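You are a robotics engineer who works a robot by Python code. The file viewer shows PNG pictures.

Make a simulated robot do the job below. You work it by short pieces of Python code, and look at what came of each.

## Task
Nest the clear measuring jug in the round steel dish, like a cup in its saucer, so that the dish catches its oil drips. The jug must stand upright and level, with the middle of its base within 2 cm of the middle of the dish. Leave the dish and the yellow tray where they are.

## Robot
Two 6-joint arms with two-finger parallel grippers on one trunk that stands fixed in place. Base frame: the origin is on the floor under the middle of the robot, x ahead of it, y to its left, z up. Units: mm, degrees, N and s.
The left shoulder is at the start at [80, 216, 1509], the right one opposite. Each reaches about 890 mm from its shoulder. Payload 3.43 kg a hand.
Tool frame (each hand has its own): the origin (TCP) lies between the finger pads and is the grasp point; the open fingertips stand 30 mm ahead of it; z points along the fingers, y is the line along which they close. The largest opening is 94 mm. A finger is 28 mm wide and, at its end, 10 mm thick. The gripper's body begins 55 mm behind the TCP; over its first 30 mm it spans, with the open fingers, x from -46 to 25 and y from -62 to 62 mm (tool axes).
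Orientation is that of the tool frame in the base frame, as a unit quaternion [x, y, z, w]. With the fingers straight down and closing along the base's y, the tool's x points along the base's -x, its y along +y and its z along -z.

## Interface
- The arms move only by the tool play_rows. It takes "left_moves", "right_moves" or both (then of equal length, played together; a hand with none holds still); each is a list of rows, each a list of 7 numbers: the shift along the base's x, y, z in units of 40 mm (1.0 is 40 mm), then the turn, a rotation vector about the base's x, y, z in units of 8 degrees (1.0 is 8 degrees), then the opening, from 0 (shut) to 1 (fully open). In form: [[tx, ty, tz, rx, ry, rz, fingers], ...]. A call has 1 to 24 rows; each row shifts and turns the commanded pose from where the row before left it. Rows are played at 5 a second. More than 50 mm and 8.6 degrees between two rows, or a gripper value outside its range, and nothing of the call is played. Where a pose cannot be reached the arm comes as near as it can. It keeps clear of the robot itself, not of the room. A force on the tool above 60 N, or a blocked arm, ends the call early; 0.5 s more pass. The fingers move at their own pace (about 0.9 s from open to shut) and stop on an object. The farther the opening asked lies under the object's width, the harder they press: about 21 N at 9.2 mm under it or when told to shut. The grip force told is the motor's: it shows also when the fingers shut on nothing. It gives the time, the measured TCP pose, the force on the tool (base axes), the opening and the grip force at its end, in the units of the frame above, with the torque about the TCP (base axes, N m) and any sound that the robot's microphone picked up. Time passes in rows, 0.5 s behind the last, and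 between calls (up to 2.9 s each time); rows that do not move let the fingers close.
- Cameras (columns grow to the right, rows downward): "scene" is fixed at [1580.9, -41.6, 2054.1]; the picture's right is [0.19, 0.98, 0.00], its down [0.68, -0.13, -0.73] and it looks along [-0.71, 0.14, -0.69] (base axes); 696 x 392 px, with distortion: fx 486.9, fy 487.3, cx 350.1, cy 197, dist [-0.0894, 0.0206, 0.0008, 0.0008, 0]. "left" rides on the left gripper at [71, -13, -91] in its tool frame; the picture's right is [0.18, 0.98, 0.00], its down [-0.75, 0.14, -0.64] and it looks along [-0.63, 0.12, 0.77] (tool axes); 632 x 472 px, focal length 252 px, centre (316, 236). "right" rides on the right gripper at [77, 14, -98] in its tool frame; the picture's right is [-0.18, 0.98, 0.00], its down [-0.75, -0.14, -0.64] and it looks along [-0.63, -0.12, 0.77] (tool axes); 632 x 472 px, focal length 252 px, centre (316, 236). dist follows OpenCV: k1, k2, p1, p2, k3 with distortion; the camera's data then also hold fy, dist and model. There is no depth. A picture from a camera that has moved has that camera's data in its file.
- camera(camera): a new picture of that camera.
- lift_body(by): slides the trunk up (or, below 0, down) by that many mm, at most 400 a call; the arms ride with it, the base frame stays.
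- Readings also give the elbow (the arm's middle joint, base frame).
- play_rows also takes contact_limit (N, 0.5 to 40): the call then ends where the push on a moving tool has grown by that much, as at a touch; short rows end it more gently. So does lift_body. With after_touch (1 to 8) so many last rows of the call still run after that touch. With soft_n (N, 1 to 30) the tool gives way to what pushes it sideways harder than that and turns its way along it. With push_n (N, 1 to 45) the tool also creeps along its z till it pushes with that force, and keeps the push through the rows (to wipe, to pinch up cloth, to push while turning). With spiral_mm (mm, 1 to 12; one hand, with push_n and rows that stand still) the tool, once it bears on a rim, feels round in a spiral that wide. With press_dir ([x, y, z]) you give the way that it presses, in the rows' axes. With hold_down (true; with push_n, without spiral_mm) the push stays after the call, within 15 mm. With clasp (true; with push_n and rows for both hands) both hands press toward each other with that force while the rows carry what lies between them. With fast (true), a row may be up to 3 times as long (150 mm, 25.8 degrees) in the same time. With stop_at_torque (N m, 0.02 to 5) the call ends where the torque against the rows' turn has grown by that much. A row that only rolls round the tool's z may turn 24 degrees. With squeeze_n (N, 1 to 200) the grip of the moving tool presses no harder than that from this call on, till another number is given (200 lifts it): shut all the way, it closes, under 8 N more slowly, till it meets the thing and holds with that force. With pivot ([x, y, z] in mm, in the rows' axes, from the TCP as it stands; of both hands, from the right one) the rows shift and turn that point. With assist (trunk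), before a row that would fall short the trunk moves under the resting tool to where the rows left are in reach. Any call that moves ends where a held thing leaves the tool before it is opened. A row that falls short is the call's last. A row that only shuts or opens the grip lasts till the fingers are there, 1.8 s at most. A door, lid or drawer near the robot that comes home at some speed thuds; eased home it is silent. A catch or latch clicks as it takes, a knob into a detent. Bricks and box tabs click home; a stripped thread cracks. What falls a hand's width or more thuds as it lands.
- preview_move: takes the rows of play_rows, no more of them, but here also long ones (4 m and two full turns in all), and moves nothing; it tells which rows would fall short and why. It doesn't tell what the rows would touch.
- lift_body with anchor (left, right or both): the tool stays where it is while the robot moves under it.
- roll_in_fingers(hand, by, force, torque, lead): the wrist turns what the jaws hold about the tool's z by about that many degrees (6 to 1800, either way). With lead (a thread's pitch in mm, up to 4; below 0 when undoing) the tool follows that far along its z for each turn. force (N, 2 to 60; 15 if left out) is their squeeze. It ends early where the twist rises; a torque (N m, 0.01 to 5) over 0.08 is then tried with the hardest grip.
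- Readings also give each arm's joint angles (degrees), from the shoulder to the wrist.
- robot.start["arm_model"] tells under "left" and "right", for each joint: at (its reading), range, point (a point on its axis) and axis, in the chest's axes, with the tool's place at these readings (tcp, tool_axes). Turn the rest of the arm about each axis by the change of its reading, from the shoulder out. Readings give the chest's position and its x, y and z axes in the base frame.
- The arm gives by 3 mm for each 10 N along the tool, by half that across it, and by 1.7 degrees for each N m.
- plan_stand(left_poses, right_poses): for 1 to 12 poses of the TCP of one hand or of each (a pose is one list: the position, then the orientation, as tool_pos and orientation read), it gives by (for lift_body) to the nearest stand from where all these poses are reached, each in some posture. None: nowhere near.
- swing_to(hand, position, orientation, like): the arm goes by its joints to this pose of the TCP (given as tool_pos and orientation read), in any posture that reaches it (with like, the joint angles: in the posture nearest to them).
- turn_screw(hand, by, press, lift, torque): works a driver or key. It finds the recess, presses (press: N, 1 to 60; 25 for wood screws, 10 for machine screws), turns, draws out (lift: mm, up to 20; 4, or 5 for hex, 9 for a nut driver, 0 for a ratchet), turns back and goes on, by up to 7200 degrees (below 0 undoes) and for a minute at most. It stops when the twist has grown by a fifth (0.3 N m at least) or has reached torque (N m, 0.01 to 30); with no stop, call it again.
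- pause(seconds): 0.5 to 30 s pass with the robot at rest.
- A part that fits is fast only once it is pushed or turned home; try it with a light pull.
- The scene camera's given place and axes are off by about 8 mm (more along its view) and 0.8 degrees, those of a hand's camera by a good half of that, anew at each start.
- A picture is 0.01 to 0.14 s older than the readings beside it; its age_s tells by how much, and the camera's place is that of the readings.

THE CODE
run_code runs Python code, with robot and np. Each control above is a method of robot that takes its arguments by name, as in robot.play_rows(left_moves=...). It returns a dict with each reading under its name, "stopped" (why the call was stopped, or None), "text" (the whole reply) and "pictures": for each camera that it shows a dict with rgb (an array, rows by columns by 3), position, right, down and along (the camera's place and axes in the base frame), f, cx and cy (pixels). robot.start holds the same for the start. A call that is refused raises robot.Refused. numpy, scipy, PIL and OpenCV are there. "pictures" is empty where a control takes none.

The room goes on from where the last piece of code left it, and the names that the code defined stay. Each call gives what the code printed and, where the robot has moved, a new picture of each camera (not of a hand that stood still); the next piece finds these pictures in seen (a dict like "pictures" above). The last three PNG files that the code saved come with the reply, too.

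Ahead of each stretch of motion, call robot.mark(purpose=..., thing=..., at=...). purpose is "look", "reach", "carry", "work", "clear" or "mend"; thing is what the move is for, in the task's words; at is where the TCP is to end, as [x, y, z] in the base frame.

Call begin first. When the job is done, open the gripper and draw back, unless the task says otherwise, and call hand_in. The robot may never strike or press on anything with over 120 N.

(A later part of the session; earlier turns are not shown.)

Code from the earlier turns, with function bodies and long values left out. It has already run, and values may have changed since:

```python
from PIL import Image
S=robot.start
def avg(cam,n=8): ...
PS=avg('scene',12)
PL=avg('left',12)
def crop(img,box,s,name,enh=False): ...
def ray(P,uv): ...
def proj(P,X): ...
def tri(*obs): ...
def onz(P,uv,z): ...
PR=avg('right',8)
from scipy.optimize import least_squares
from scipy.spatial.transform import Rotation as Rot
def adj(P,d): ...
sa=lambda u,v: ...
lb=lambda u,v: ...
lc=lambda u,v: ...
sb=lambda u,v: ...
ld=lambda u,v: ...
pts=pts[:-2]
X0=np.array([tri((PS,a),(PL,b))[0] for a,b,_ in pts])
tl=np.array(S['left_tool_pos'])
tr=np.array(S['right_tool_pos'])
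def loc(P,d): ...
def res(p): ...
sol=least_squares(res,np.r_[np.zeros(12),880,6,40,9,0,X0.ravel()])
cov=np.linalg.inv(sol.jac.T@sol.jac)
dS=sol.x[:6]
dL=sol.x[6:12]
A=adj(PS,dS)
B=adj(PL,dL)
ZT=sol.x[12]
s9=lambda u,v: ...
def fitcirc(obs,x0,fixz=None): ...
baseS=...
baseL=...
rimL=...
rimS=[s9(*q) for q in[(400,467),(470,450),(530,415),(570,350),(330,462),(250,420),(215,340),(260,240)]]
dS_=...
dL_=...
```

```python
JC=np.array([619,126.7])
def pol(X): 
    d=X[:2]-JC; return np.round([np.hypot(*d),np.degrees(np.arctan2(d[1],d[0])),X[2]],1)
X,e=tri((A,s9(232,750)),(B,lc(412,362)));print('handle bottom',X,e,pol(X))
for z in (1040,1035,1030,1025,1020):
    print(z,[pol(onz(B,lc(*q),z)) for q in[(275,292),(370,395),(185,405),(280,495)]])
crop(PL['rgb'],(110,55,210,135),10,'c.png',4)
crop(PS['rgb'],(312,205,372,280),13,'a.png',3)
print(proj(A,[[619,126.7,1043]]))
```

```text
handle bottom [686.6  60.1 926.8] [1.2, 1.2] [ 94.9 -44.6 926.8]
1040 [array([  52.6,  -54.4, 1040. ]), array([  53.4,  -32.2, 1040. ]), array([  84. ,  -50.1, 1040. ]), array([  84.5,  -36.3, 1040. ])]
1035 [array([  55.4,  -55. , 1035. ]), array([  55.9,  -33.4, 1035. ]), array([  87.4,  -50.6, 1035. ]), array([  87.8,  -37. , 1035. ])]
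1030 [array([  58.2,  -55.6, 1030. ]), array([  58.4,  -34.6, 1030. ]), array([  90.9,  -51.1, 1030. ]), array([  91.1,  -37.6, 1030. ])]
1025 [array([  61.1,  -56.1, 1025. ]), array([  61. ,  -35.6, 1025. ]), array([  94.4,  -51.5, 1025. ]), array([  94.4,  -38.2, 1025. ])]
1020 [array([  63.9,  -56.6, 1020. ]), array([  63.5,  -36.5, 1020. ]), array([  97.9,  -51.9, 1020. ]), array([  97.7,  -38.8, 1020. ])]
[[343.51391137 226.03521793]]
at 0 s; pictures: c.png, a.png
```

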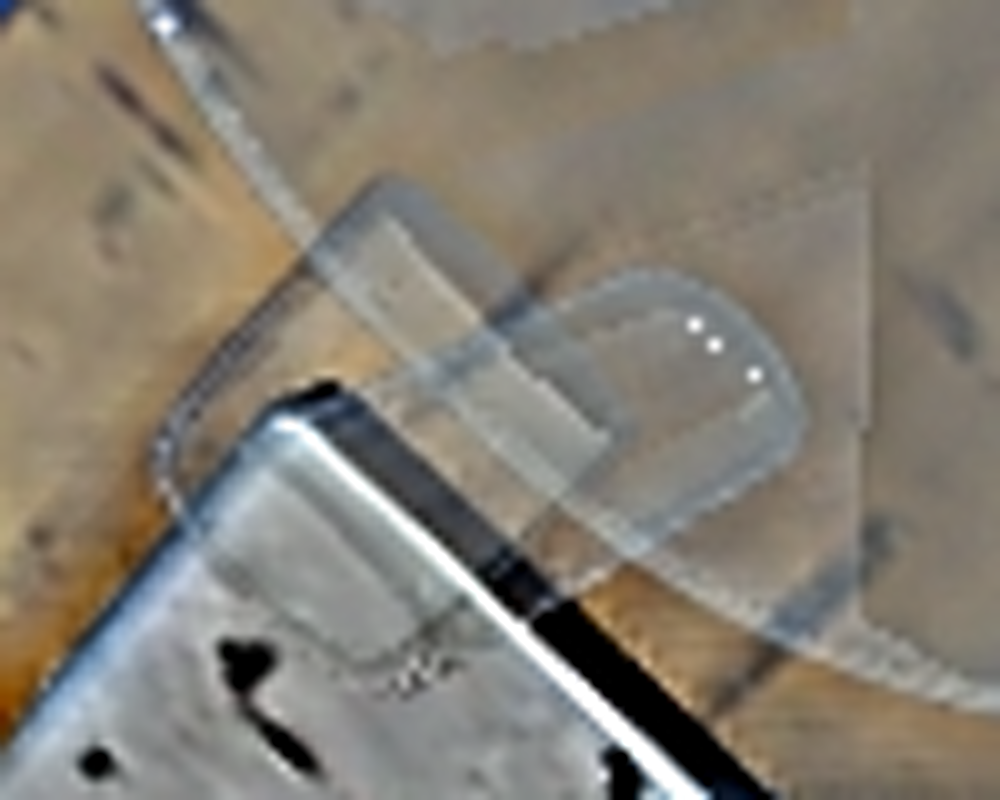

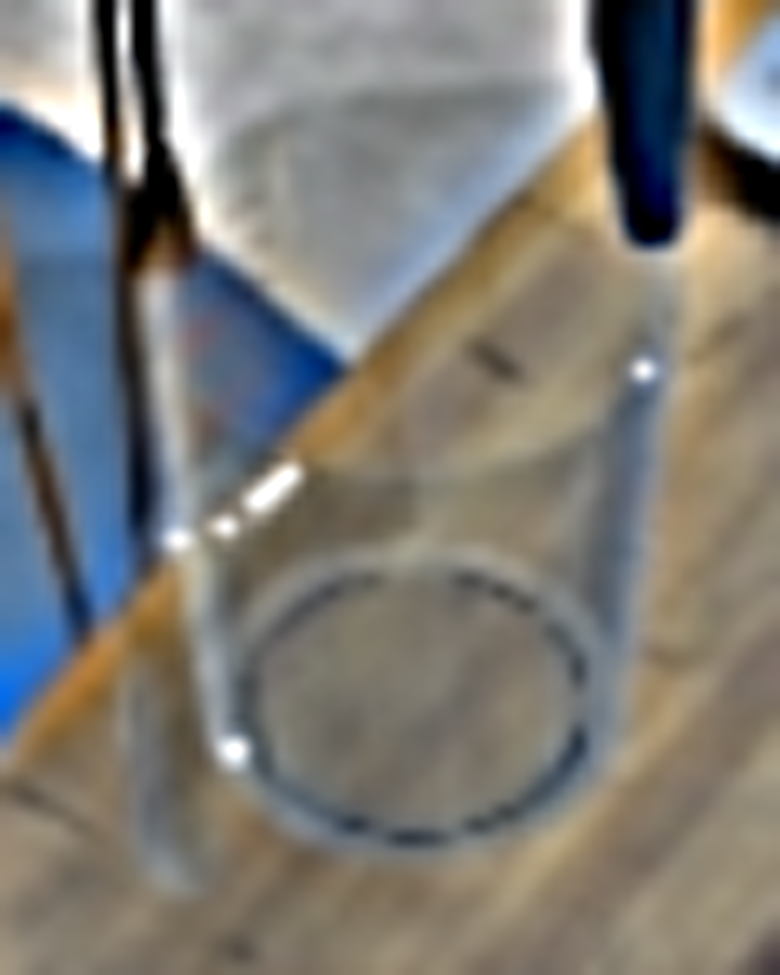

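```python
AM=S['arm_model']['left']
def fk(q):
    R=np.eye(3);t=np.zeros(3)
    for a,qq,p,ax in zip(AM['at'],q,AM['point'],AM['axis']):
        ax=np.array(ax)
        if not ax.any():continue
        Ri=Rot.from_rotvec(ax/np.linalg.norm(ax)*np.radians(qq-a)).as_matrix();p=np.array(p)
        t=t+R@(p-Ri@p);R=R@Ri
    return R@np.array(AM['tcp'])+t,R@np.array(AM['tool_axes']).T
def ik(pos,Rm,chest=1509,q0=None):
    q0=np.array(AM['at'] if q0 is None else q0,float)
    def r(q):
        p,R=fk(q);return np.r_[p+[0.5,0,chest]-pos,200*Rot.from_matrix(R@Rm.T).as_rotvec(),1e-3*(q-q0)]
    s=least_squares(r,q0);return s.x.round(1),round(float(np.linalg.norm(s.fun[:6])),1)
R0=Rot.from_quat([0,1,0,0])
def ori(az,tilt):  # handle azimuth, wrist leaning outward
    return Rot.from_euler('z',az,degrees=True)*Rot.from_euler('y',tilt,degrees=True)*R0
u=lambda az:np.array([np.cos(np.radians(az)),np.sin(np.radians(az)),0])
DC=np.array([712,635.])
for tilt in(0,5,8,12):
  for ch in(1360,1300):
    g=np.r_[JC,1005]+88*u(-44.6)
    qg=ik(g,ori(-44.6,tilt).as_matrix(),ch)
    qg2=ik(g+[0,0,70],ori(-44.6,tilt).as_matrix(),ch)
    print(tilt,ch,'pick',qg,qg2)
    for az in(-125,-132):
        p=np.r_[DC,1010]+91*u(az)
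        print('    place',az,ik(p,ori(az,tilt).as_matrix(),ch,[30,70,0,30,0,-90,-160]),ik(p+[0,0,70],ori(az,tilt).as_matrix(),ch,[30,70,0,30,0,-90,-160]))
print('table edge',[onz(A,uv,ZT).round() for uv in[(190,391),(280,295),(357,215),(458,108)]])
```

```text
0 1360 pick (array([ -14.1,   50.8,   -0. ,   54.8,    0. , -105.6,  -30.5]), 0.0) (array([ -14.1,   54.5,    0. ,   60.4,    0. , -114.9,  -30.5]), 0.0)
    place -125 (array([  30.7,   71.9,   -0. ,   12.5,   -0. ,  -83.6, -155.7]), 4.3) (array([  30.7,   71.2,   -0. ,   26.7,   -0. ,  -97.8, -155.7]), 0.0)
    place -132 (array([  31.6,   71.9,    0. ,   12.5,   -0. ,  -84.1, -163.6]), 1.6) (array([  31.6,   69. ,   -0. ,   31.2,   -0. , -100.2, -163.6]), 0.0)
0 1300 pick (array([ -14.1,   53.8,   -0. ,   59.8,    0. , -113.7,  -30.5]), 0.0) (array([ -14.1,   59.1,    0. ,   62.3,    0. , -121.4,  -30.5]), 0.0)
    place -125 (array([  30.7,   71.1,    0. ,   25. ,   -0. ,  -96.1, -155.7]), 0.0) (array([  30.7,   74. ,   -0. ,   31.4,   -0. , -105.4, -155.7]), 0.0)
    place -132 (array([  31.6,   68.8,    0. ,   29.9,   -0. ,  -98.7, -163.6]), 0.0) (array([  31.6,   72.3,    0. ,   35. ,   -0. , -107.3, -163.6]), 0.0)
5 1360 pick (array([ -14.9,   54.7,    0. ,   47. ,   -2.6, -106. ,  -30.3]), 0.0) (array([ -14.9,   57.8,    0. ,   53.5,   -2.7, -115.6,  -30.8]), 0.0)
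    place -125 (array([  30.1,   62.6,   -0. ,   31.8,   -2.1,  -89.9, -155.2]), 0.0) (array([  30.1,   64.2,    0. ,   41.2,   -2.2, -100.8, -155.6]), 0.0)
    place -132 (array([  31.2,   60.6,   -0. ,   36. ,   -1.5,  -91.8, -163.3]), 0.0) (array([  31.2,   62.7,    0. ,   44.2,   -1.5, -102.2, -163.5]), 0.0)
5 1300 pick (array([ -14.9,   57.2,    0. ,   52.9,   -2.7, -114.4,  -30.7]), 0.0) (array([ -14.9,   62.1,    0. ,   55.7,   -2.9, -122.2,  -31.2]), 0.0)
    place -125 (array([  30.1,   63.7,    0. ,   40.4,   -2.1,  -99.5, -155.5]), 0.0) (array([  30.1,   68.1,    0. ,   43.9,   -2.2, -107.5, -155.8]), 0.0)
    place -132 (array([  31.2,   62.2,    0. ,   43.5,   -1.5, -100.9, -163.5]), 0.0) (array([  31.2,   66.8,    0. ,   46.7,   -1.5, -108.7, -163.7]), 0.0)
8 1360 pick (array([ -15.4,   57.5,   -0. ,   41.2,   -4. , -105.6,  -30.1]), 0.0) (array([ -15.4,   60. ,    0. ,   48.7,   -4.3, -115.7,  -30.9]), 0.0)
    place -125 (array([  29.7,   58.8,   -0. ,   39.5,   -3.4,  -91. , -155. ]), 0.0) (array([  29.7,   61.3,    0. ,   47. ,   -3.5, -101. , -155.6]), 0.0)
    place -132 (array([  30.9,   57. ,    0. ,   43. ,   -2.4,  -92.4, -163.2]), 0.0) (array([  30.9,   59.9,   -0. ,   49.9,   -2.4, -102.1, -163.6]), 0.0)
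8 1300 pick (array([ -15.4,   59.4,   -0. ,   48. ,   -4.3, -114.4,  -30.8]), 0.0) (array([ -15.4,   64.1,   -0. ,   51.3,   -4.6, -122.3,  -31.5]), 0.0)
    place -125 (array([  29.7,   60.7,   -0. ,   46.3,   -3.5,  -99.8, -155.5]), 0.0) (array([  29.7,   65.4,    0. ,   49.4,   -3.6, -107.6, -156. ]), 0.0)
    place -132 (array([  30.9,   59.3,   -0. ,   49.2,   -2.4, -100.9, -163.5]), 0.0) (array([  30.9,   64.1,   -0. ,   52.1,   -2.5, -108.6, -163.9]), 0.0)
12 1360 pick (array([ -16. ,   62.3,    0. ,   30.9,   -5.9, -103.7,  -29.5]), 0.0) (array([ -16. ,   63.4,    0. ,   41.2,   -6.3, -115. ,  -30.8]), 0.0)
    place -125 (array([  29.2,   54.8,   -0. ,   47. ,   -5.2,  -91. , -154.7]), 0.0) (array([  29.2,   57.9,   -0. ,   53.4,   -5.3, -100.5, -155.6]), 0.0)
    place -132 (array([  30.5,   53.2,   -0. ,   50.2,   -3.6,  -91.9, -163. ]), 0.0) (array([  30.5,   56.6,   -0. ,   56.2,   -3.7, -101.3, -163.6]), 0.0)
12 1300 pick (array([ -16. ,   63. ,   -0. ,   40.3,   -6.2, -113.7,  -30.6]), 0.0) (array([ -16. ,   67.1,    0. ,   44.4,   -6.7, -121.9,  -31.7]), 0.0)
    place -125 (array([  29.2,   57.3,   -0. ,   52.8,   -5.3,  -99.3, -155.5]), 0.0) (array([  29.2,   62.3,    0. ,   55.6,   -5.5, -107. , -156.2]), 0.0)
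    place -132 (array([  30.5,   56. ,   -0. ,   55.6,   -3.6, -100.1, -163.5]), 0.0) (array([  30.5,   61. ,    0. ,   58.3,   -3.8, -107.8, -164. ]), 0.0)
table edge [array([ 969., -325.,  898.]), array([719., -78., 898.]), array([440., 204., 898.]), array([-129.,  773.,  898.])]
at 0 s; pictures: none, as the robot has not moved
```

```python
for ch in(1400,1390):
    g=np.r_[JC,1005]+88*u(-44.6);p=np.r_[DC,1010]+91*u(-130)
    print(ch,ik(g,ori(-44.6,8).as_matrix(),ch),ik(g+[0,0,75],ori(-44.6,8).as_matrix(),ch),ik(p,ori(-130,8).as_matrix(),ch,[30,70,0,30,0,-90,-160]))
def pose(r): return np.array(r['left_tool_pos'],float),Rot.from_quat(r['left_orientation'])
def mkrows(p0,r0,way):
    rows=[]
    for p,r,o in way:
        rows.append([*((np.array(p)-p0)/40),*(np.degrees((r*r0.inv()).as_rotvec())/8),o]);p0,r0=np.array(p),r
    return [[float(x) for x in w] for w in rows]
def ease(n):
    t=np.arange(1,n+1)/n;return 0.5-0.5*np.cos(np.pi*t)
def line(p0,r0,p1,r1,o0,o1,n):
    rv=(r1*r0.inv()).as_rotvec()
    return [(p0+(p1-p0)*s,Rot.from_rotvec(rv*s)*r0,o0+(o1-o0)*s) for s in ease(n)]
def show(r):
    print({k:r[k] for k in r if k.startswith('left') or k in('stopped','t','chest position')})
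p0,r0=pose(S)
H=np.r_[JC,1130]+88*u(-44.6)
rows=mkrows(p0,r0,line(p0,r0,H,ori(-44.6,8),1,0.6,10))
pv=robot.preview_move(left_moves=rows);print(pv['text'])
```

```text
1400 (array([-15.4,  57.9,  -0. ,  33.1,  -3.9, -98. , -29.6]), 0.0) (array([ -15.4,   58.3,   -0. ,   45.7,   -4.2, -111. ,  -30.5]), 0.0) (array([  30.6,   57.6,   -0. ,   34.6,   -2.7,  -84.7, -160.5]), 0.0)
1390 (array([ -15.4,   57.6,   -0. ,   35.6,   -4. , -100.1,  -29.7]), 0.0) (array([ -15.4,   58.7,   -0. ,   46.7,   -4.2, -112.4,  -30.6]), 0.0) (array([  30.6,   57.4,    0. ,   36.9,   -2.7,  -86.7, -160.6]), 0.0)
every row is in reach
at 0 s; pictures: scene
```

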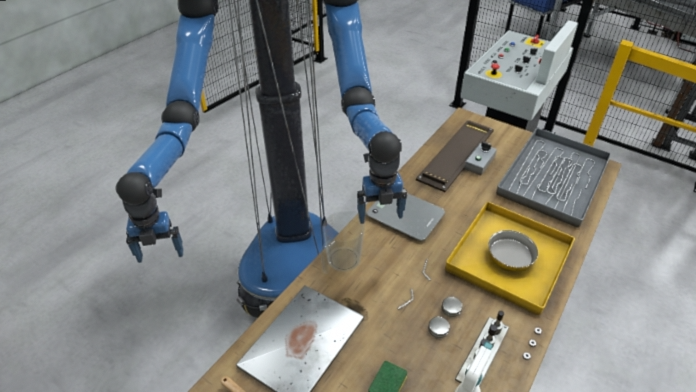

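```python
G=np.r_[JC,1005]+88*u(-44.6)
robot.mark(purpose="reach",thing="clear measuring jug (its handle)",at=[float(x) for x in G])
r=robot.play_rows(left_moves=rows);show(r)
P1=avg('left',8);S1=avg('scene',8)
crop(P1['rgb'],(150,0,480,280),3,'c.png',5)
```

```text
{'stopped': None, 't': 2.4, 'left_tool_pos': [681.9, 64.6, 1131.6], 'left_orientation': [0.38, 0.922, 0.027, -0.065], 'left_ft_force': [0.1, -1.1, 0.3], 'left_ft_torque': [-0.05, 0.01, -0.01], 'left_opening': 57.2, 'left_grip_force': 0.1, 'left_joint angles': [-15.4, 57.7, 0.0, 36.7, -4.0, -101.4, -29.9], 'left_elbow': [392.8, 128.6, 1346.0], "left joints allow a turn about the tool's z of": [140.0, -200.0], 'chest position': [0.4, -0.2, 1509.0]}
at 2 s; pictures: scene, left, c.png
```

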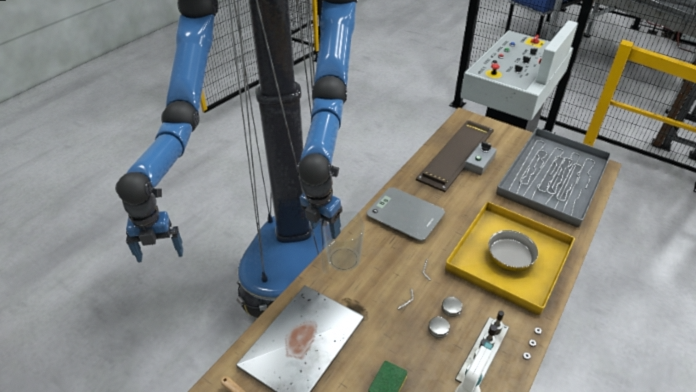

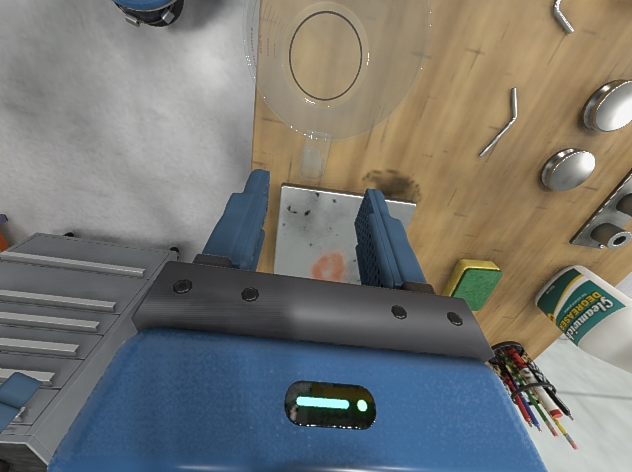

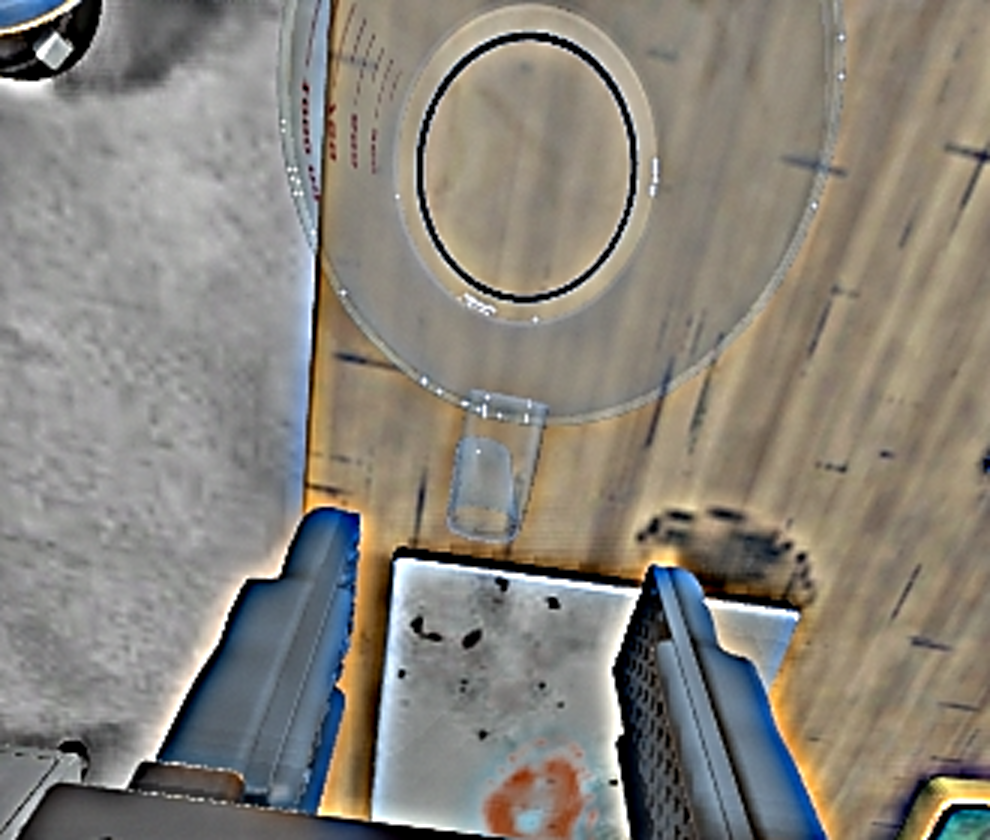

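```python
def M(P): return np.array([P['right'],P['down'],P['along']])
def adjL(P,d=None):
    d=dL if d is None else d
    T=M(P).T@M(PL)
    return adj(P,np.r_[T@d[:3],T@d[3:]])
B1=adjL(P1)
l3=lambda u,v:(150+u/3,v/3)
base1=[l3(*q) for q in[(532,35),(470,57),(432,108),(419,175),(435,245),(475,288),(525,301),(580,280),(620,230),(635,160),(620,90),(580,48)]]
rim1=[l3(*q) for q in[(279,60),(281,140),(305,240),(350,320),(420,383),(490,415),(570,423),(650,403),(720,360),(780,285),(825,180),(843,70)]]
print('base',fitcirc([(B,baseL),(B1,base1)],[610,120,890,38]))
print('base all',fitcirc([(A,baseS),(B,baseL),(B1,base1)],[610,120,890,38])[0])
print('rim',fitcirc([(B,rimL),(B1,rim1)],[610,120,1030,55]))
print('rim all',fitcirc([(A,rimS),(B,rimL),(B1,rim1)],[610,120,1030,55])[0])
for nm,a,b in[('root L',lc(275,292),l3(471,390)),('root R',lc(368,392),l3(547,402)),('out L',lc(185,405),l3(448,528)),('out R',lc(280,495),l3(517,540))]:
    X,e=tri((B,a),(B1,l3(0,0) if 0 else b));print(nm,X,e,pol(X))
for nm,a,b in[('plate1',lc(240,383),l3(397,560)),('plate2',lb(214,497),l3(800,613)),('spot',lc(290,560),l3(472,638))]:
    print(nm,tri((B,a),(B1,b)))
X,e=tri((A,s9(232,750)),(B1,l3(483,440)));print('handle bottom',X,e,pol(X))
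for z in (1035,1030,1025):
    print(z,[pol(onz(B1,l3(*q),z)) for q in[(471,390),(547,402),(448,528),(517,540),(482,540)]])
crop(P1['rgb'],(280,115,350,195),12,'c.png',4)
```

```text
base (array([619.8, 127.4, 900.5,  40.5]), array([-0. ,  0.3, -0.4,  0.3,  0.8,  1. ,  0.4,  0.5,  0.2, -0.3,  0. ,  0.3,  0.6,  0.6,  0.3, -0.8, -1. , -0.7,  0. ,  0. , -0.3, -1.3, -0.7,
        0. ]))
base all [619.8 127.3 899.2  40.7]
rim (array([ 619.3,  126.7, 1042.8,   60.1]), array([ 0.3, -0.2,  0.2,  0.1,  0.8,  0.4,  0.5,  0.2,  0.1,  1.7,  1.9, -0. , -2.1,  0.7,  0.1, -0.8, -0.8,  0.3,  0.5,  0.1, -0.7, -1.8, -1.1,
       -0.3, -0. ,  0. ]))
rim all [ 619.3  126.7 1042.9   60.1]
root L [ 651.8   79.9 1032.2] [0.4, 0.4] [  57.1  -55.  1032.2]
root R [ 665.7   95.  1033.7] [0.1, 0.1] [  56.4  -34.2 1033.7]
out L [ 680.7   50.  1020.4] [1.3, 1.3] [  98.4  -51.2 1020.4]
out R [ 696.4   65.2 1019.6] [1.1, 1.1] [  98.9  -38.5 1019.6]
plate1 (array([710.1,  -5.9, 901.5]), [1.1, 1.1])
plate2 (array([839.3, 141.9, 913.5]), [1.4, 1.4])
spot (array([761.3,   2.3, 910.4]), [0.7, 0.7])
handle bottom [684.7  61.9 923.4] [0.5, 0.5] [ 92.3 -44.6 923.4]
1035 [array([  56.9,  -54.8, 1035. ]), array([  56.3,  -34.2, 1035. ]), array([  94.2,  -51. , 1035. ]), array([  94.2,  -38.7, 1035. ]), array([  95.5,  -44.8, 1035. ])]
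1030 [array([  57.7,  -54.5, 1030. ]), array([  57.1,  -33.8, 1030. ]), array([  95.9,  -50.8, 1030. ]), array([  96. ,  -38.5, 1030. ]), array([  97.2,  -44.6, 1030. ])]
1025 [array([  58.4,  -54.3, 1025. ]), array([  58. ,  -33.3, 1025. ]), array([  97.6,  -50.7, 1025. ]), array([  97.7,  -38.2, 1025. ]), array([  99. ,  -44.4, 1025. ])]
at 2 s; pictures: c.png
```

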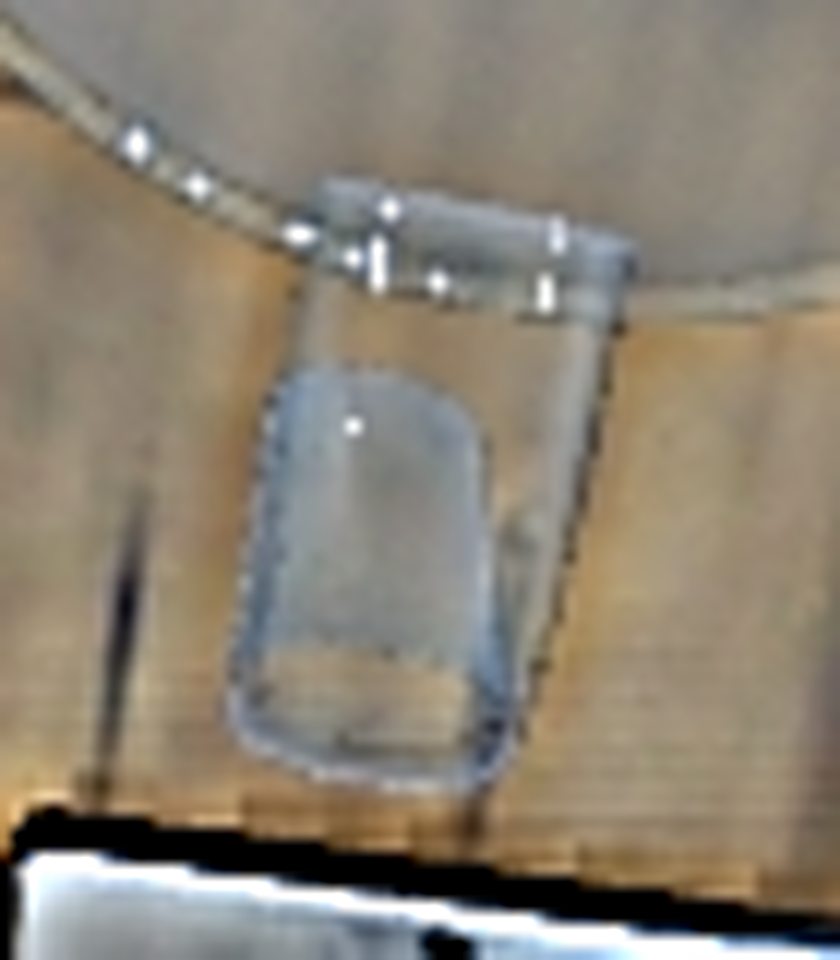

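```python
robot.mark(purpose="reach",thing="clear measuring jug (its handle)",at=[682,65,1009])
r=robot.lift_body(by=-122);show(r)
P2=avg('left',4)
f=np.array(r['left_ft_force'])
if r['stopped'] is None and np.linalg.norm(f)<3 and abs(r['left_tool_pos'][2]-1009)<6:
    r=robot.play_rows(left_moves=[[0,0,0,0,0,0,0]]);show(r)
Image.fromarray(P2['rgb'].astype(np.uint8)).save('a.png')
```

```text
{'stopped': None, 't': 4.4, 'left_tool_pos': [682.3, 64.2, 1009.2], 'left_orientation': [0.379, 0.923, 0.027, -0.065], 'left_ft_force': [0.2, 0.2, 1.4], 'left_ft_torque': [0.01, 0.0, 0.0], 'left_opening': 57.2, 'left_grip_force': 0.0, 'left_joint angles': [-15.4, 57.8, 0.0, 36.3, -4.0, -101.0, -29.9], 'left_elbow': [393.5, 129.5, 1224.4], 'chest position': [0.7, 1.0, 1388.2]}
{'stopped': None, 't': 5.3, 'left_tool_pos': [682.7, 64.1, 1009.1], 'left_orientation': [0.38, 0.922, 0.027, -0.065], 'left_ft_force': [0.1, 0.1, 0.3], 'left_mean force': [0.26, 0.56, 0.17], 'left_ft_torque': [-0.02, 0.02, -0.05], 'left_opening': 26.1, 'left_grip_force': 21.3, 'left_joint angles': [-15.4, 57.9, 0.0, 36.0, -4.0, -100.9, -29.9], 'left_elbow': [393.9, 127.3, 1227.9], "left joints allow a turn about the tool's z of": [140.0, -200.0], 'chest position': [1.0, 0.9, 1388.1]}
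at 5 s; pictures: scene, right, left, a.png
```

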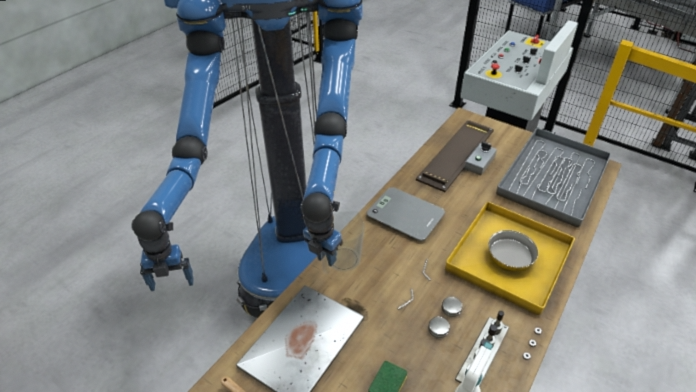

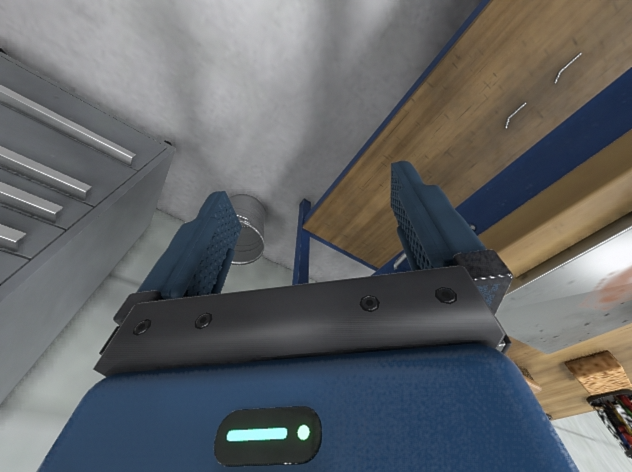

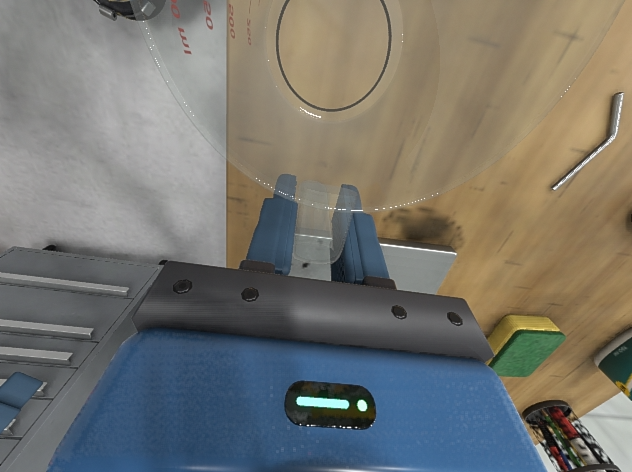

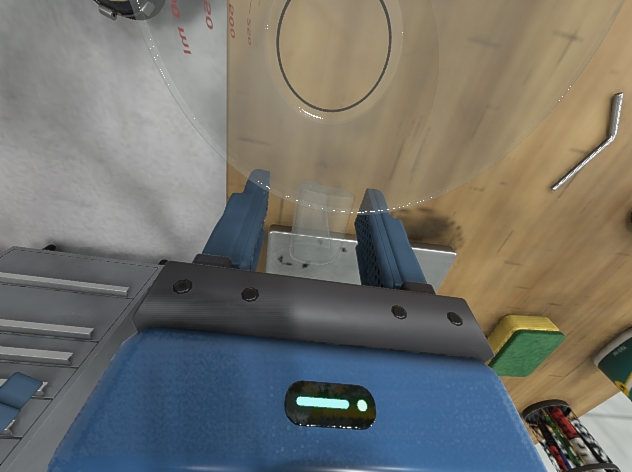

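```python
P3=avg('left',6)
crop(P3['rgb'],(235,160,405,300),6,'c.png')
pg,rg=pose(r)
JCb=np.array([619.5,127.0,899.])
jl=rg.inv().apply(JCb-pg);print('base in tool',jl)
def carry(pg,rg,az,off,lift,n):
    # the jug's base travels; the hand turns about the jug's axis
    daz=az+44.6
    end=np.r_[DC,0]+off*u(az)
    way=[]
    t=np.arange(1,n+1)/n
    for ti in t:
        sz=min(1,ti*n/5);sz=0.5-0.5*np.cos(np.pi*sz)
        sh=np.clip((ti*n-2)/(n-2),0,1);sh=0.5-0.5*np.cos(np.pi*sh)
        c=JCb+np.r_[(end[:2]-JCb[:2])*sh,lift*sz]
        R=Rot.from_euler('z',daz*sh,degrees=True)*rg
        way.append((c-R.apply(jl),R,0))
    return way
way=carry(pg,rg,-128,3,72,24)
rows=mkrows(pg,rg,way)
print(np.round(rows,2));print(way[-1][0])
q=None
for p,R,o in way[::2]+way[-1:]:
    q,e=ik(p,R.as_matrix(),1388,q);print(p.round(),q,e)
print(robot.preview_move(left_moves=rows)['text'])
```

```text
base in tool [ 72.81787625   0.05739946 121.53276762]
[[ 0.   -0.    0.17  0.    0.    0.    0.  ]
 [ 0.    0.    0.45  0.    0.    0.    0.  ]
 [-0.    0.05  0.56  0.   -0.   -0.05  0.  ]
 [-0.    0.16  0.45  0.    0.   -0.16  0.  ]
 [-0.    0.26  0.17  0.    0.   -0.26  0.  ]
 [-0.01  0.36 -0.    0.   -0.   -0.36  0.  ]
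 [-0.01  0.46  0.   -0.    0.   -0.45  0.  ]
 [-0.02  0.55  0.    0.   -0.   -0.53  0.  ]
 [-0.03  0.63  0.   -0.    0.   -0.6   0.  ]
 [-0.04  0.71  0.    0.    0.   -0.65  0.  ]
 [-0.05  0.78 -0.   -0.   -0.   -0.7   0.  ]
 [-0.06  0.83  0.    0.    0.   -0.73  0.  ]
 [-0.07  0.87 -0.    0.    0.   -0.74  0.  ]
 [-0.07  0.9   0.   -0.    0.   -0.74  0.  ]
 [-0.07  0.9   0.   -0.    0.   -0.73  0.  ]
 [-0.06  0.89  0.    0.   -0.   -0.7   0.  ]
 [-0.05  0.85 -0.    0.   -0.   -0.65  0.  ]
 [-0.04  0.79  0.    0.    0.   -0.6   0.  ]
 [-0.03  0.71  0.   -0.    0.   -0.53  0.  ]
 [-0.02  0.61 -0.    0.    0.   -0.45  0.  ]
 [-0.02  0.49  0.   -0.    0.   -0.36  0.  ]
 [-0.01  0.36  0.    0.    0.   -0.26  0.  ]
 [-0.    0.22  0.    0.    0.   -0.16  0.  ]
 [-0.    0.07  0.    0.   -0.   -0.05  0.  ]]
[ 654.93389653  562.62526219 1081.1       ]
[ 683.   64. 1016.] [ -15.4   57.9   -0.    37.3   -4.1 -102.2  -30. ] 0.0
[ 683.   66. 1056.] [ -15.3   58.2   -0.    44.    -4.3 -109.1  -31.1] 0.0
[ 683.   83. 1081.] [ -13.9   57.7   -0.    49.5   -5.  -113.7  -36.4] 0.0
[ 682.  116. 1081.] [ -11.3   55.2    0.    54.4   -6.2 -115.4  -46. ] 0.0
[ 679.  163. 1081.] [  -7.3   52.3    0.    60.2   -7.6 -116.8  -59.8] 0.0
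[ 675.  223. 1081.] [  -2.    49.7    0.    65.6   -8.7 -117.4  -76.6] 0.0
[ 670.  291. 1081.] [   4.5   47.9   -0.    69.    -9.  -116.5  -95. ] 0.0
[ 665.  363. 1081.] [  11.6   47.7    0.    69.4   -8.3 -114.2 -113.4] 0.0
[ 660.  432. 1081.] [  18.4   49.3   -0.    66.3   -6.8 -110.5 -130.1] 0.0
[ 657.  492. 1081.] [  24.    52.3   -0.    60.2   -5.2 -106.1 -143.7] 0.0
[ 656.  536. 1081.] [  28.    55.9    0.    53.1   -3.8 -101.8 -153.4] 0.0
[ 655.  560. 1081.] [  30.    58.4   -0.    47.9   -3.1  -98.9 -158.4] 0.0
[ 655.  563. 1081.] [  30.2   58.8   -0.    47.2   -3.   -98.5 -159. ] 0.0
left hand would fall short: row 8, 9, 10, 11, 12, 13 (row 8: joint 5 at its end (1 is at the shoulder); short by 21.0 mm and 4.0 degrees; another posture of the arm reaches the last pose; with assist the robot looks for a place from which the rows are in reach)
at 5 s; pictures: scene, c.png
```

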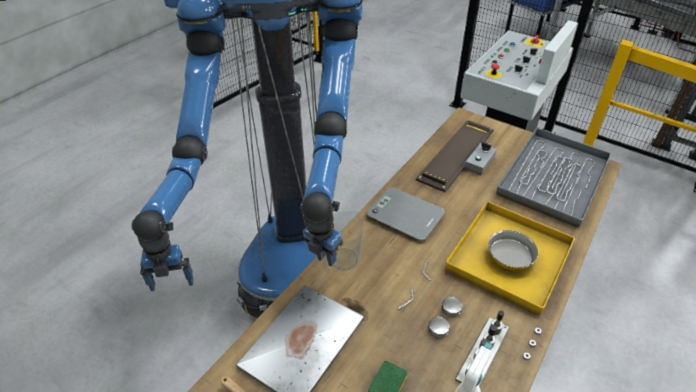

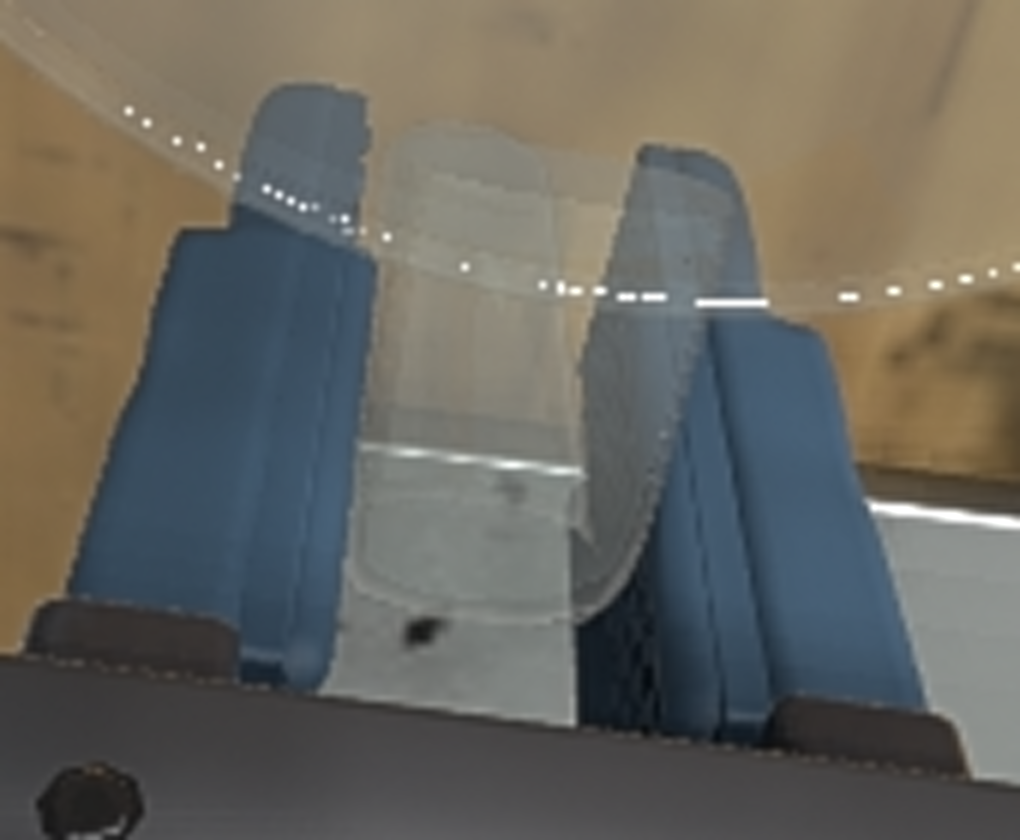

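```python
c=robot.camera(camera='left');print(c['text'])
crop(P3['rgb'],(270,165,385,285),8,'c.png',5)
B3=adjL(P3)
print(proj(B3,[pg+rg.apply([x,y,z]) for y in(-13,13) for x,z in[(14,30),(14,-25),(-14,-25)]]))
```

```text
taken
[[298.58015486 175.49748488]
 [291.40032555 236.08649581]
 [284.05889147 279.62509399]
 [341.89578438 183.11377644]
 [351.91082903 244.93377043]
 [336.23759826 286.14325165]]
at 5 s; pictures: c.png
```

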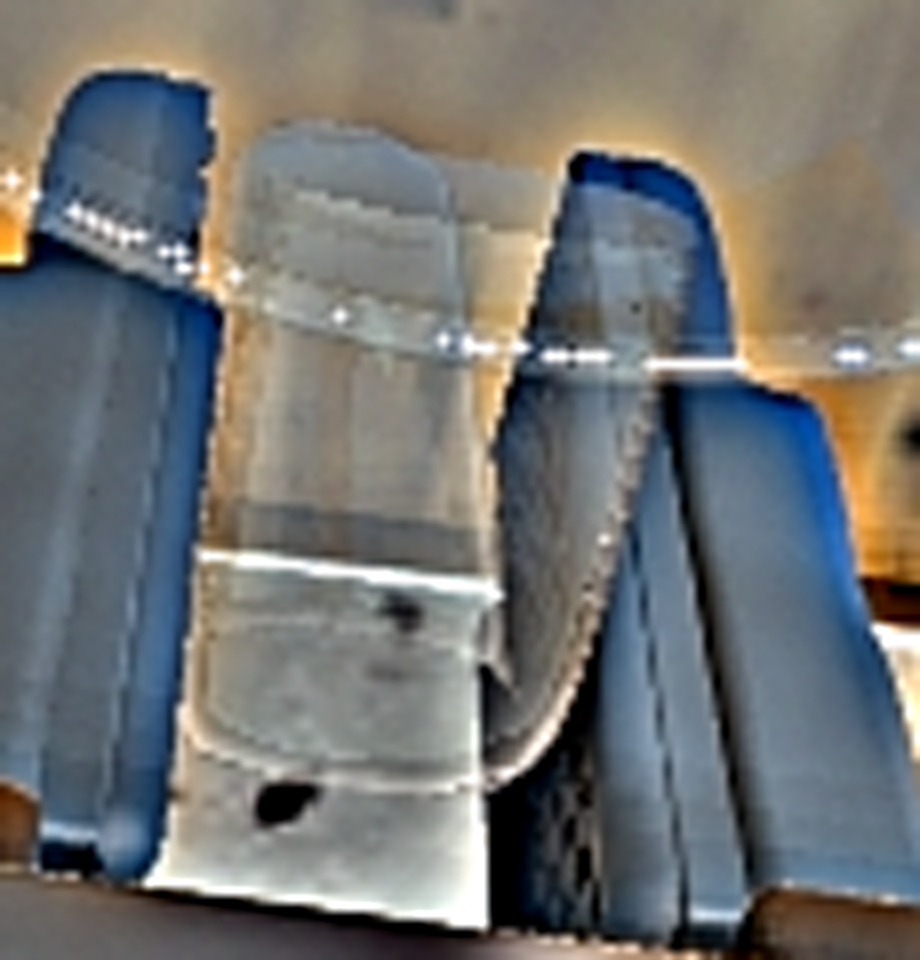

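```python
print('tray corners',[onz(A,sb(*q),935).round() for q in[(105,434),(345,76),(866,286),(678,703)]])
sm=lambda x:0.5-0.5*np.cos(np.pi*np.clip(x,0,1))
def carry(c0,r0,az,off,z1,bulge,n):
    daz=az+44.6; end=np.r_[DC,0]+off*u(az); way=[]
    for i in range(1,n+1):
        sh=sm(i/n)
        c=c0+np.r_[(end[:2]-c0[:2])*sh,(z1-c0[2])*sm(i/(0.65*n))]+[bulge*np.sin(np.pi*sh),0,0]
        R=Rot.from_euler('z',daz*sh,degrees=True)*r0
        way.append((c-R.apply(jl),R,0))
    return way
c0=JCb+[0,0,35]
way=carry(c0,rg,-128,3,899+70,55,20)
q=None
for p,R,o in way:
    q,e=ik(p,R.as_matrix(),1388,q);print(p.round(),(p+R.apply(jl)).round(),q,e)
up=line(pg,rg,pg+[0,0,35],rg,0,0,4)
rows=mkrows(pg,rg,up+way)
print(np.abs(rows).max(0))
print(robot.preview_move(left_moves=rows)['text'])
```

```text
tray corners [array([721., 421., 935.]), array([500., 639., 935.]), array([704., 851., 935.]), array([924., 629., 935.])]
[ 684.   67. 1045.] [621. 130. 935.] [ -15.2   58.1   -0.    41.9   -4.2 -107.   -31.1] 0.0
[ 687.   74. 1046.] [626. 139. 936.] [ -14.5   58.4   -0.    41.7   -4.5 -106.9  -33.4] 0.0
[ 692.   87. 1049.] [634. 155. 938.] [ -13.4   58.8   -0.    41.3   -4.9 -106.6  -37. ] 0.0
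[ 698.  104. 1052.] [644. 175. 942.] [ -11.9   59.3    0.    40.8   -5.5 -106.2  -42.1] 0.0
[ 706.  126. 1055.] [657. 201. 945.] [ -10.    59.9    0.    40.3   -6.1 -105.6  -48.3] 0.0
[ 713.  152. 1059.] [671. 231. 949.] [  -7.8   60.5   -0.    39.9   -6.8 -105.   -55.7] 0.0
[ 720.  183. 1064.] [686. 265. 954.] [  -5.2   60.8    0.    39.9   -7.4 -104.3  -63.9] 0.0
[ 725.  216. 1068.] [699. 302. 958.] [  -2.4   60.8    0.    40.6   -7.9 -103.9  -73. ] 0.0
[ 727.  252. 1072.] [711. 340. 961.] [   0.7   60.4    0.    42.1   -8.2 -103.7  -82.6] 0.0
[ 725.  291. 1075.] [720. 380. 965.] [   4.1   59.6   -0.    44.3   -8.3 -103.7  -92.6] 0.0
[ 720.  330. 1077.] [725. 419. 967.] [   7.7   58.6    0.    46.8   -8.2 -103.8 -102.7] 0.0
[ 713.  370. 1079.] [727. 458. 968.] [  11.3   57.6    0.    49.2   -7.8 -103.8 -112.8] 0.0
[ 703.  409. 1079.] [727. 495. 969.] [  15.    56.8   -0.    50.9   -7.1 -103.5 -122.4] 0.0
[ 693.  445. 1079.] [725. 528. 969.] [  18.6   56.3   -0.    51.8   -6.4 -102.9 -131.3] 0.0
[ 682.  478. 1079.] [721. 559. 969.] [  21.9   56.3    0.    51.9   -5.5 -102.1 -139.3] 0.0
[ 673.  507. 1079.] [718. 584. 969.] [  24.8   56.7   -0.    51.1   -4.7 -101.1 -146.2] 0.0
[ 665.  531. 1079.] [715. 605. 969.] [  27.1   57.3   -0.    49.9   -4.  -100.1 -151.7] 0.0
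[ 659.  548. 1079.] [712. 620. 969.] [  28.8   58.     0.    48.5   -3.4  -99.1 -155.7] 0.0
[ 656.  559. 1079.] [711. 630. 969.] [  29.9   58.5   -0.    47.4   -3.1  -98.4 -158.2] 0.0
[ 655.  563. 1079.] [710. 633. 969.] [  30.2   58.7    0.    47.    -3.   -98.2 -159. ] 0.0
[0.26495657 0.99140491 0.30935922 0.         0.         0.81541465 0.        ]
every row is in reach
at 5 s; pictures: scene
```

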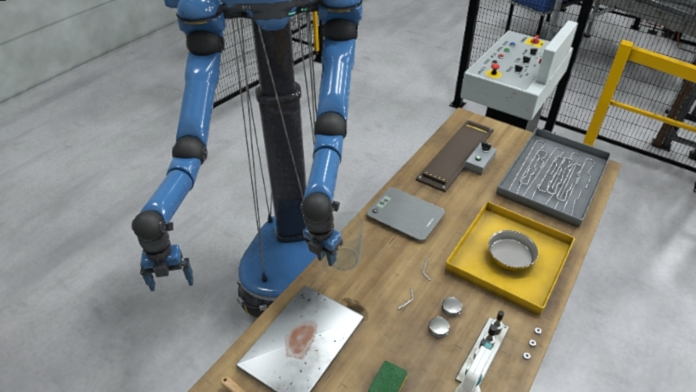

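```python
robot.mark(purpose="carry",thing="clear measuring jug",at=[655,563,1013])
r=robot.play_rows(left_moves=rows[:4]);show(r)
P4=avg('left',6)
a=np.concatenate([P3['rgb'][0:300,130:560],P4['rgb'][0:300,130:560]],1)
crop(a,(0,0,860,300),2,'c.png',5)
```

```text
{'stopped': None, 't': 6.4, 'left_tool_pos': [683.1, 63.0, 1041.8], 'left_orientation': [0.379, 0.923, 0.027, -0.063], 'left_ft_force': [-0.1, 0.4, -1.6], 'left_ft_torque': [-0.11, -0.06, -0.04], 'left_opening': 26.1, 'left_grip_force': 21.3, 'left_joint angles': [-15.4, 58.0, 0.0, 41.9, -4.0, -106.8, -30.2], 'left_elbow': [391.1, 127.8, 1227.8], "left joints allow a turn about the tool's z of": [140.0, -200.0], 'chest position': [-0.3, -0.3, 1387.2]}
at 6 s; pictures: scene, left, c.png
```

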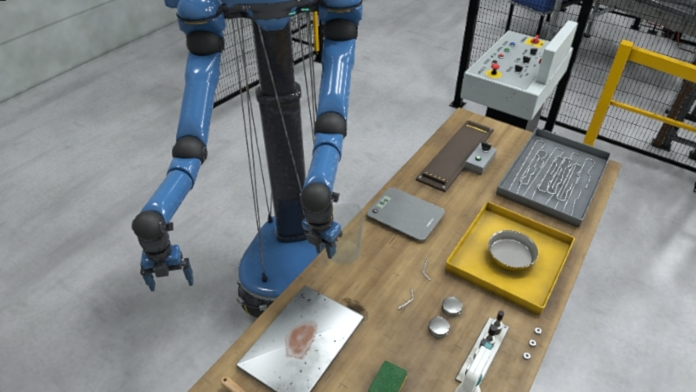

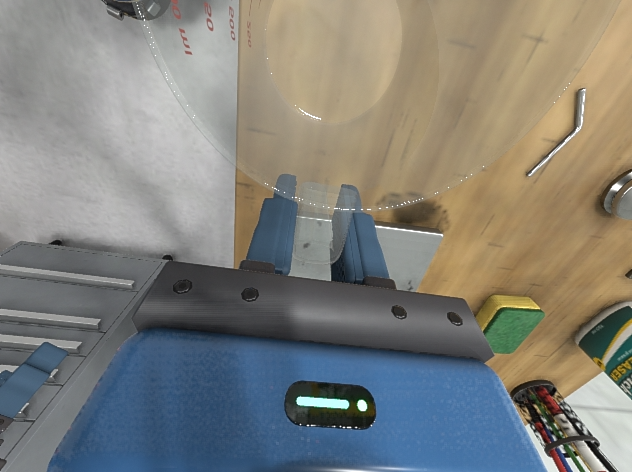

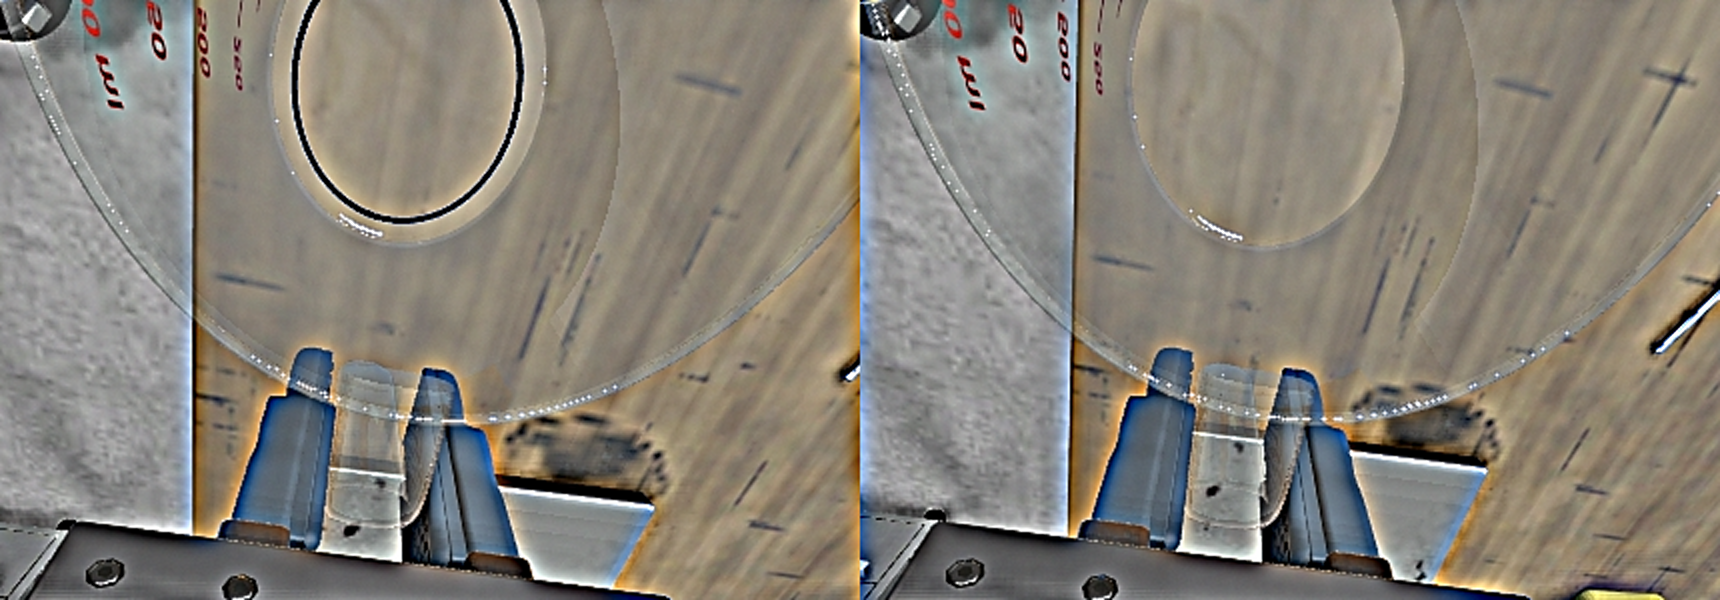

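```python
r=robot.play_rows(left_moves=rows[4:]);show(r)
P5=avg('left',6);S5=avg('scene',8)
crop(P5['rgb'],(130,0,560,300),3,'c.png')
crop(S5['rgb'],(440,160,590,320),6,'b.png')
```

```text
{'stopped': None, 't': 11.3, 'left_tool_pos': [656.0, 565.2, 1077.7], 'left_orientation': [0.896, 0.439, 0.06, -0.032], 'left_ft_force': [0.4, -0.3, -1.2], 'left_ft_torque': [-0.13, 0.1, 0.0], 'left_opening': 26.1, 'left_grip_force': 21.2, 'left_joint angles': [30.3, 59.1, 0.0, 46.1, -3.2, -98.0, -158.7], 'left_elbow': [364.9, 382.5, 1232.8], "left joints allow a turn about the tool's z of": [10.0, -330.0], 'chest position': [-0.2, 0.0, 1387.2]}
at 11 s; pictures: scene, left, c.png, b.png
```

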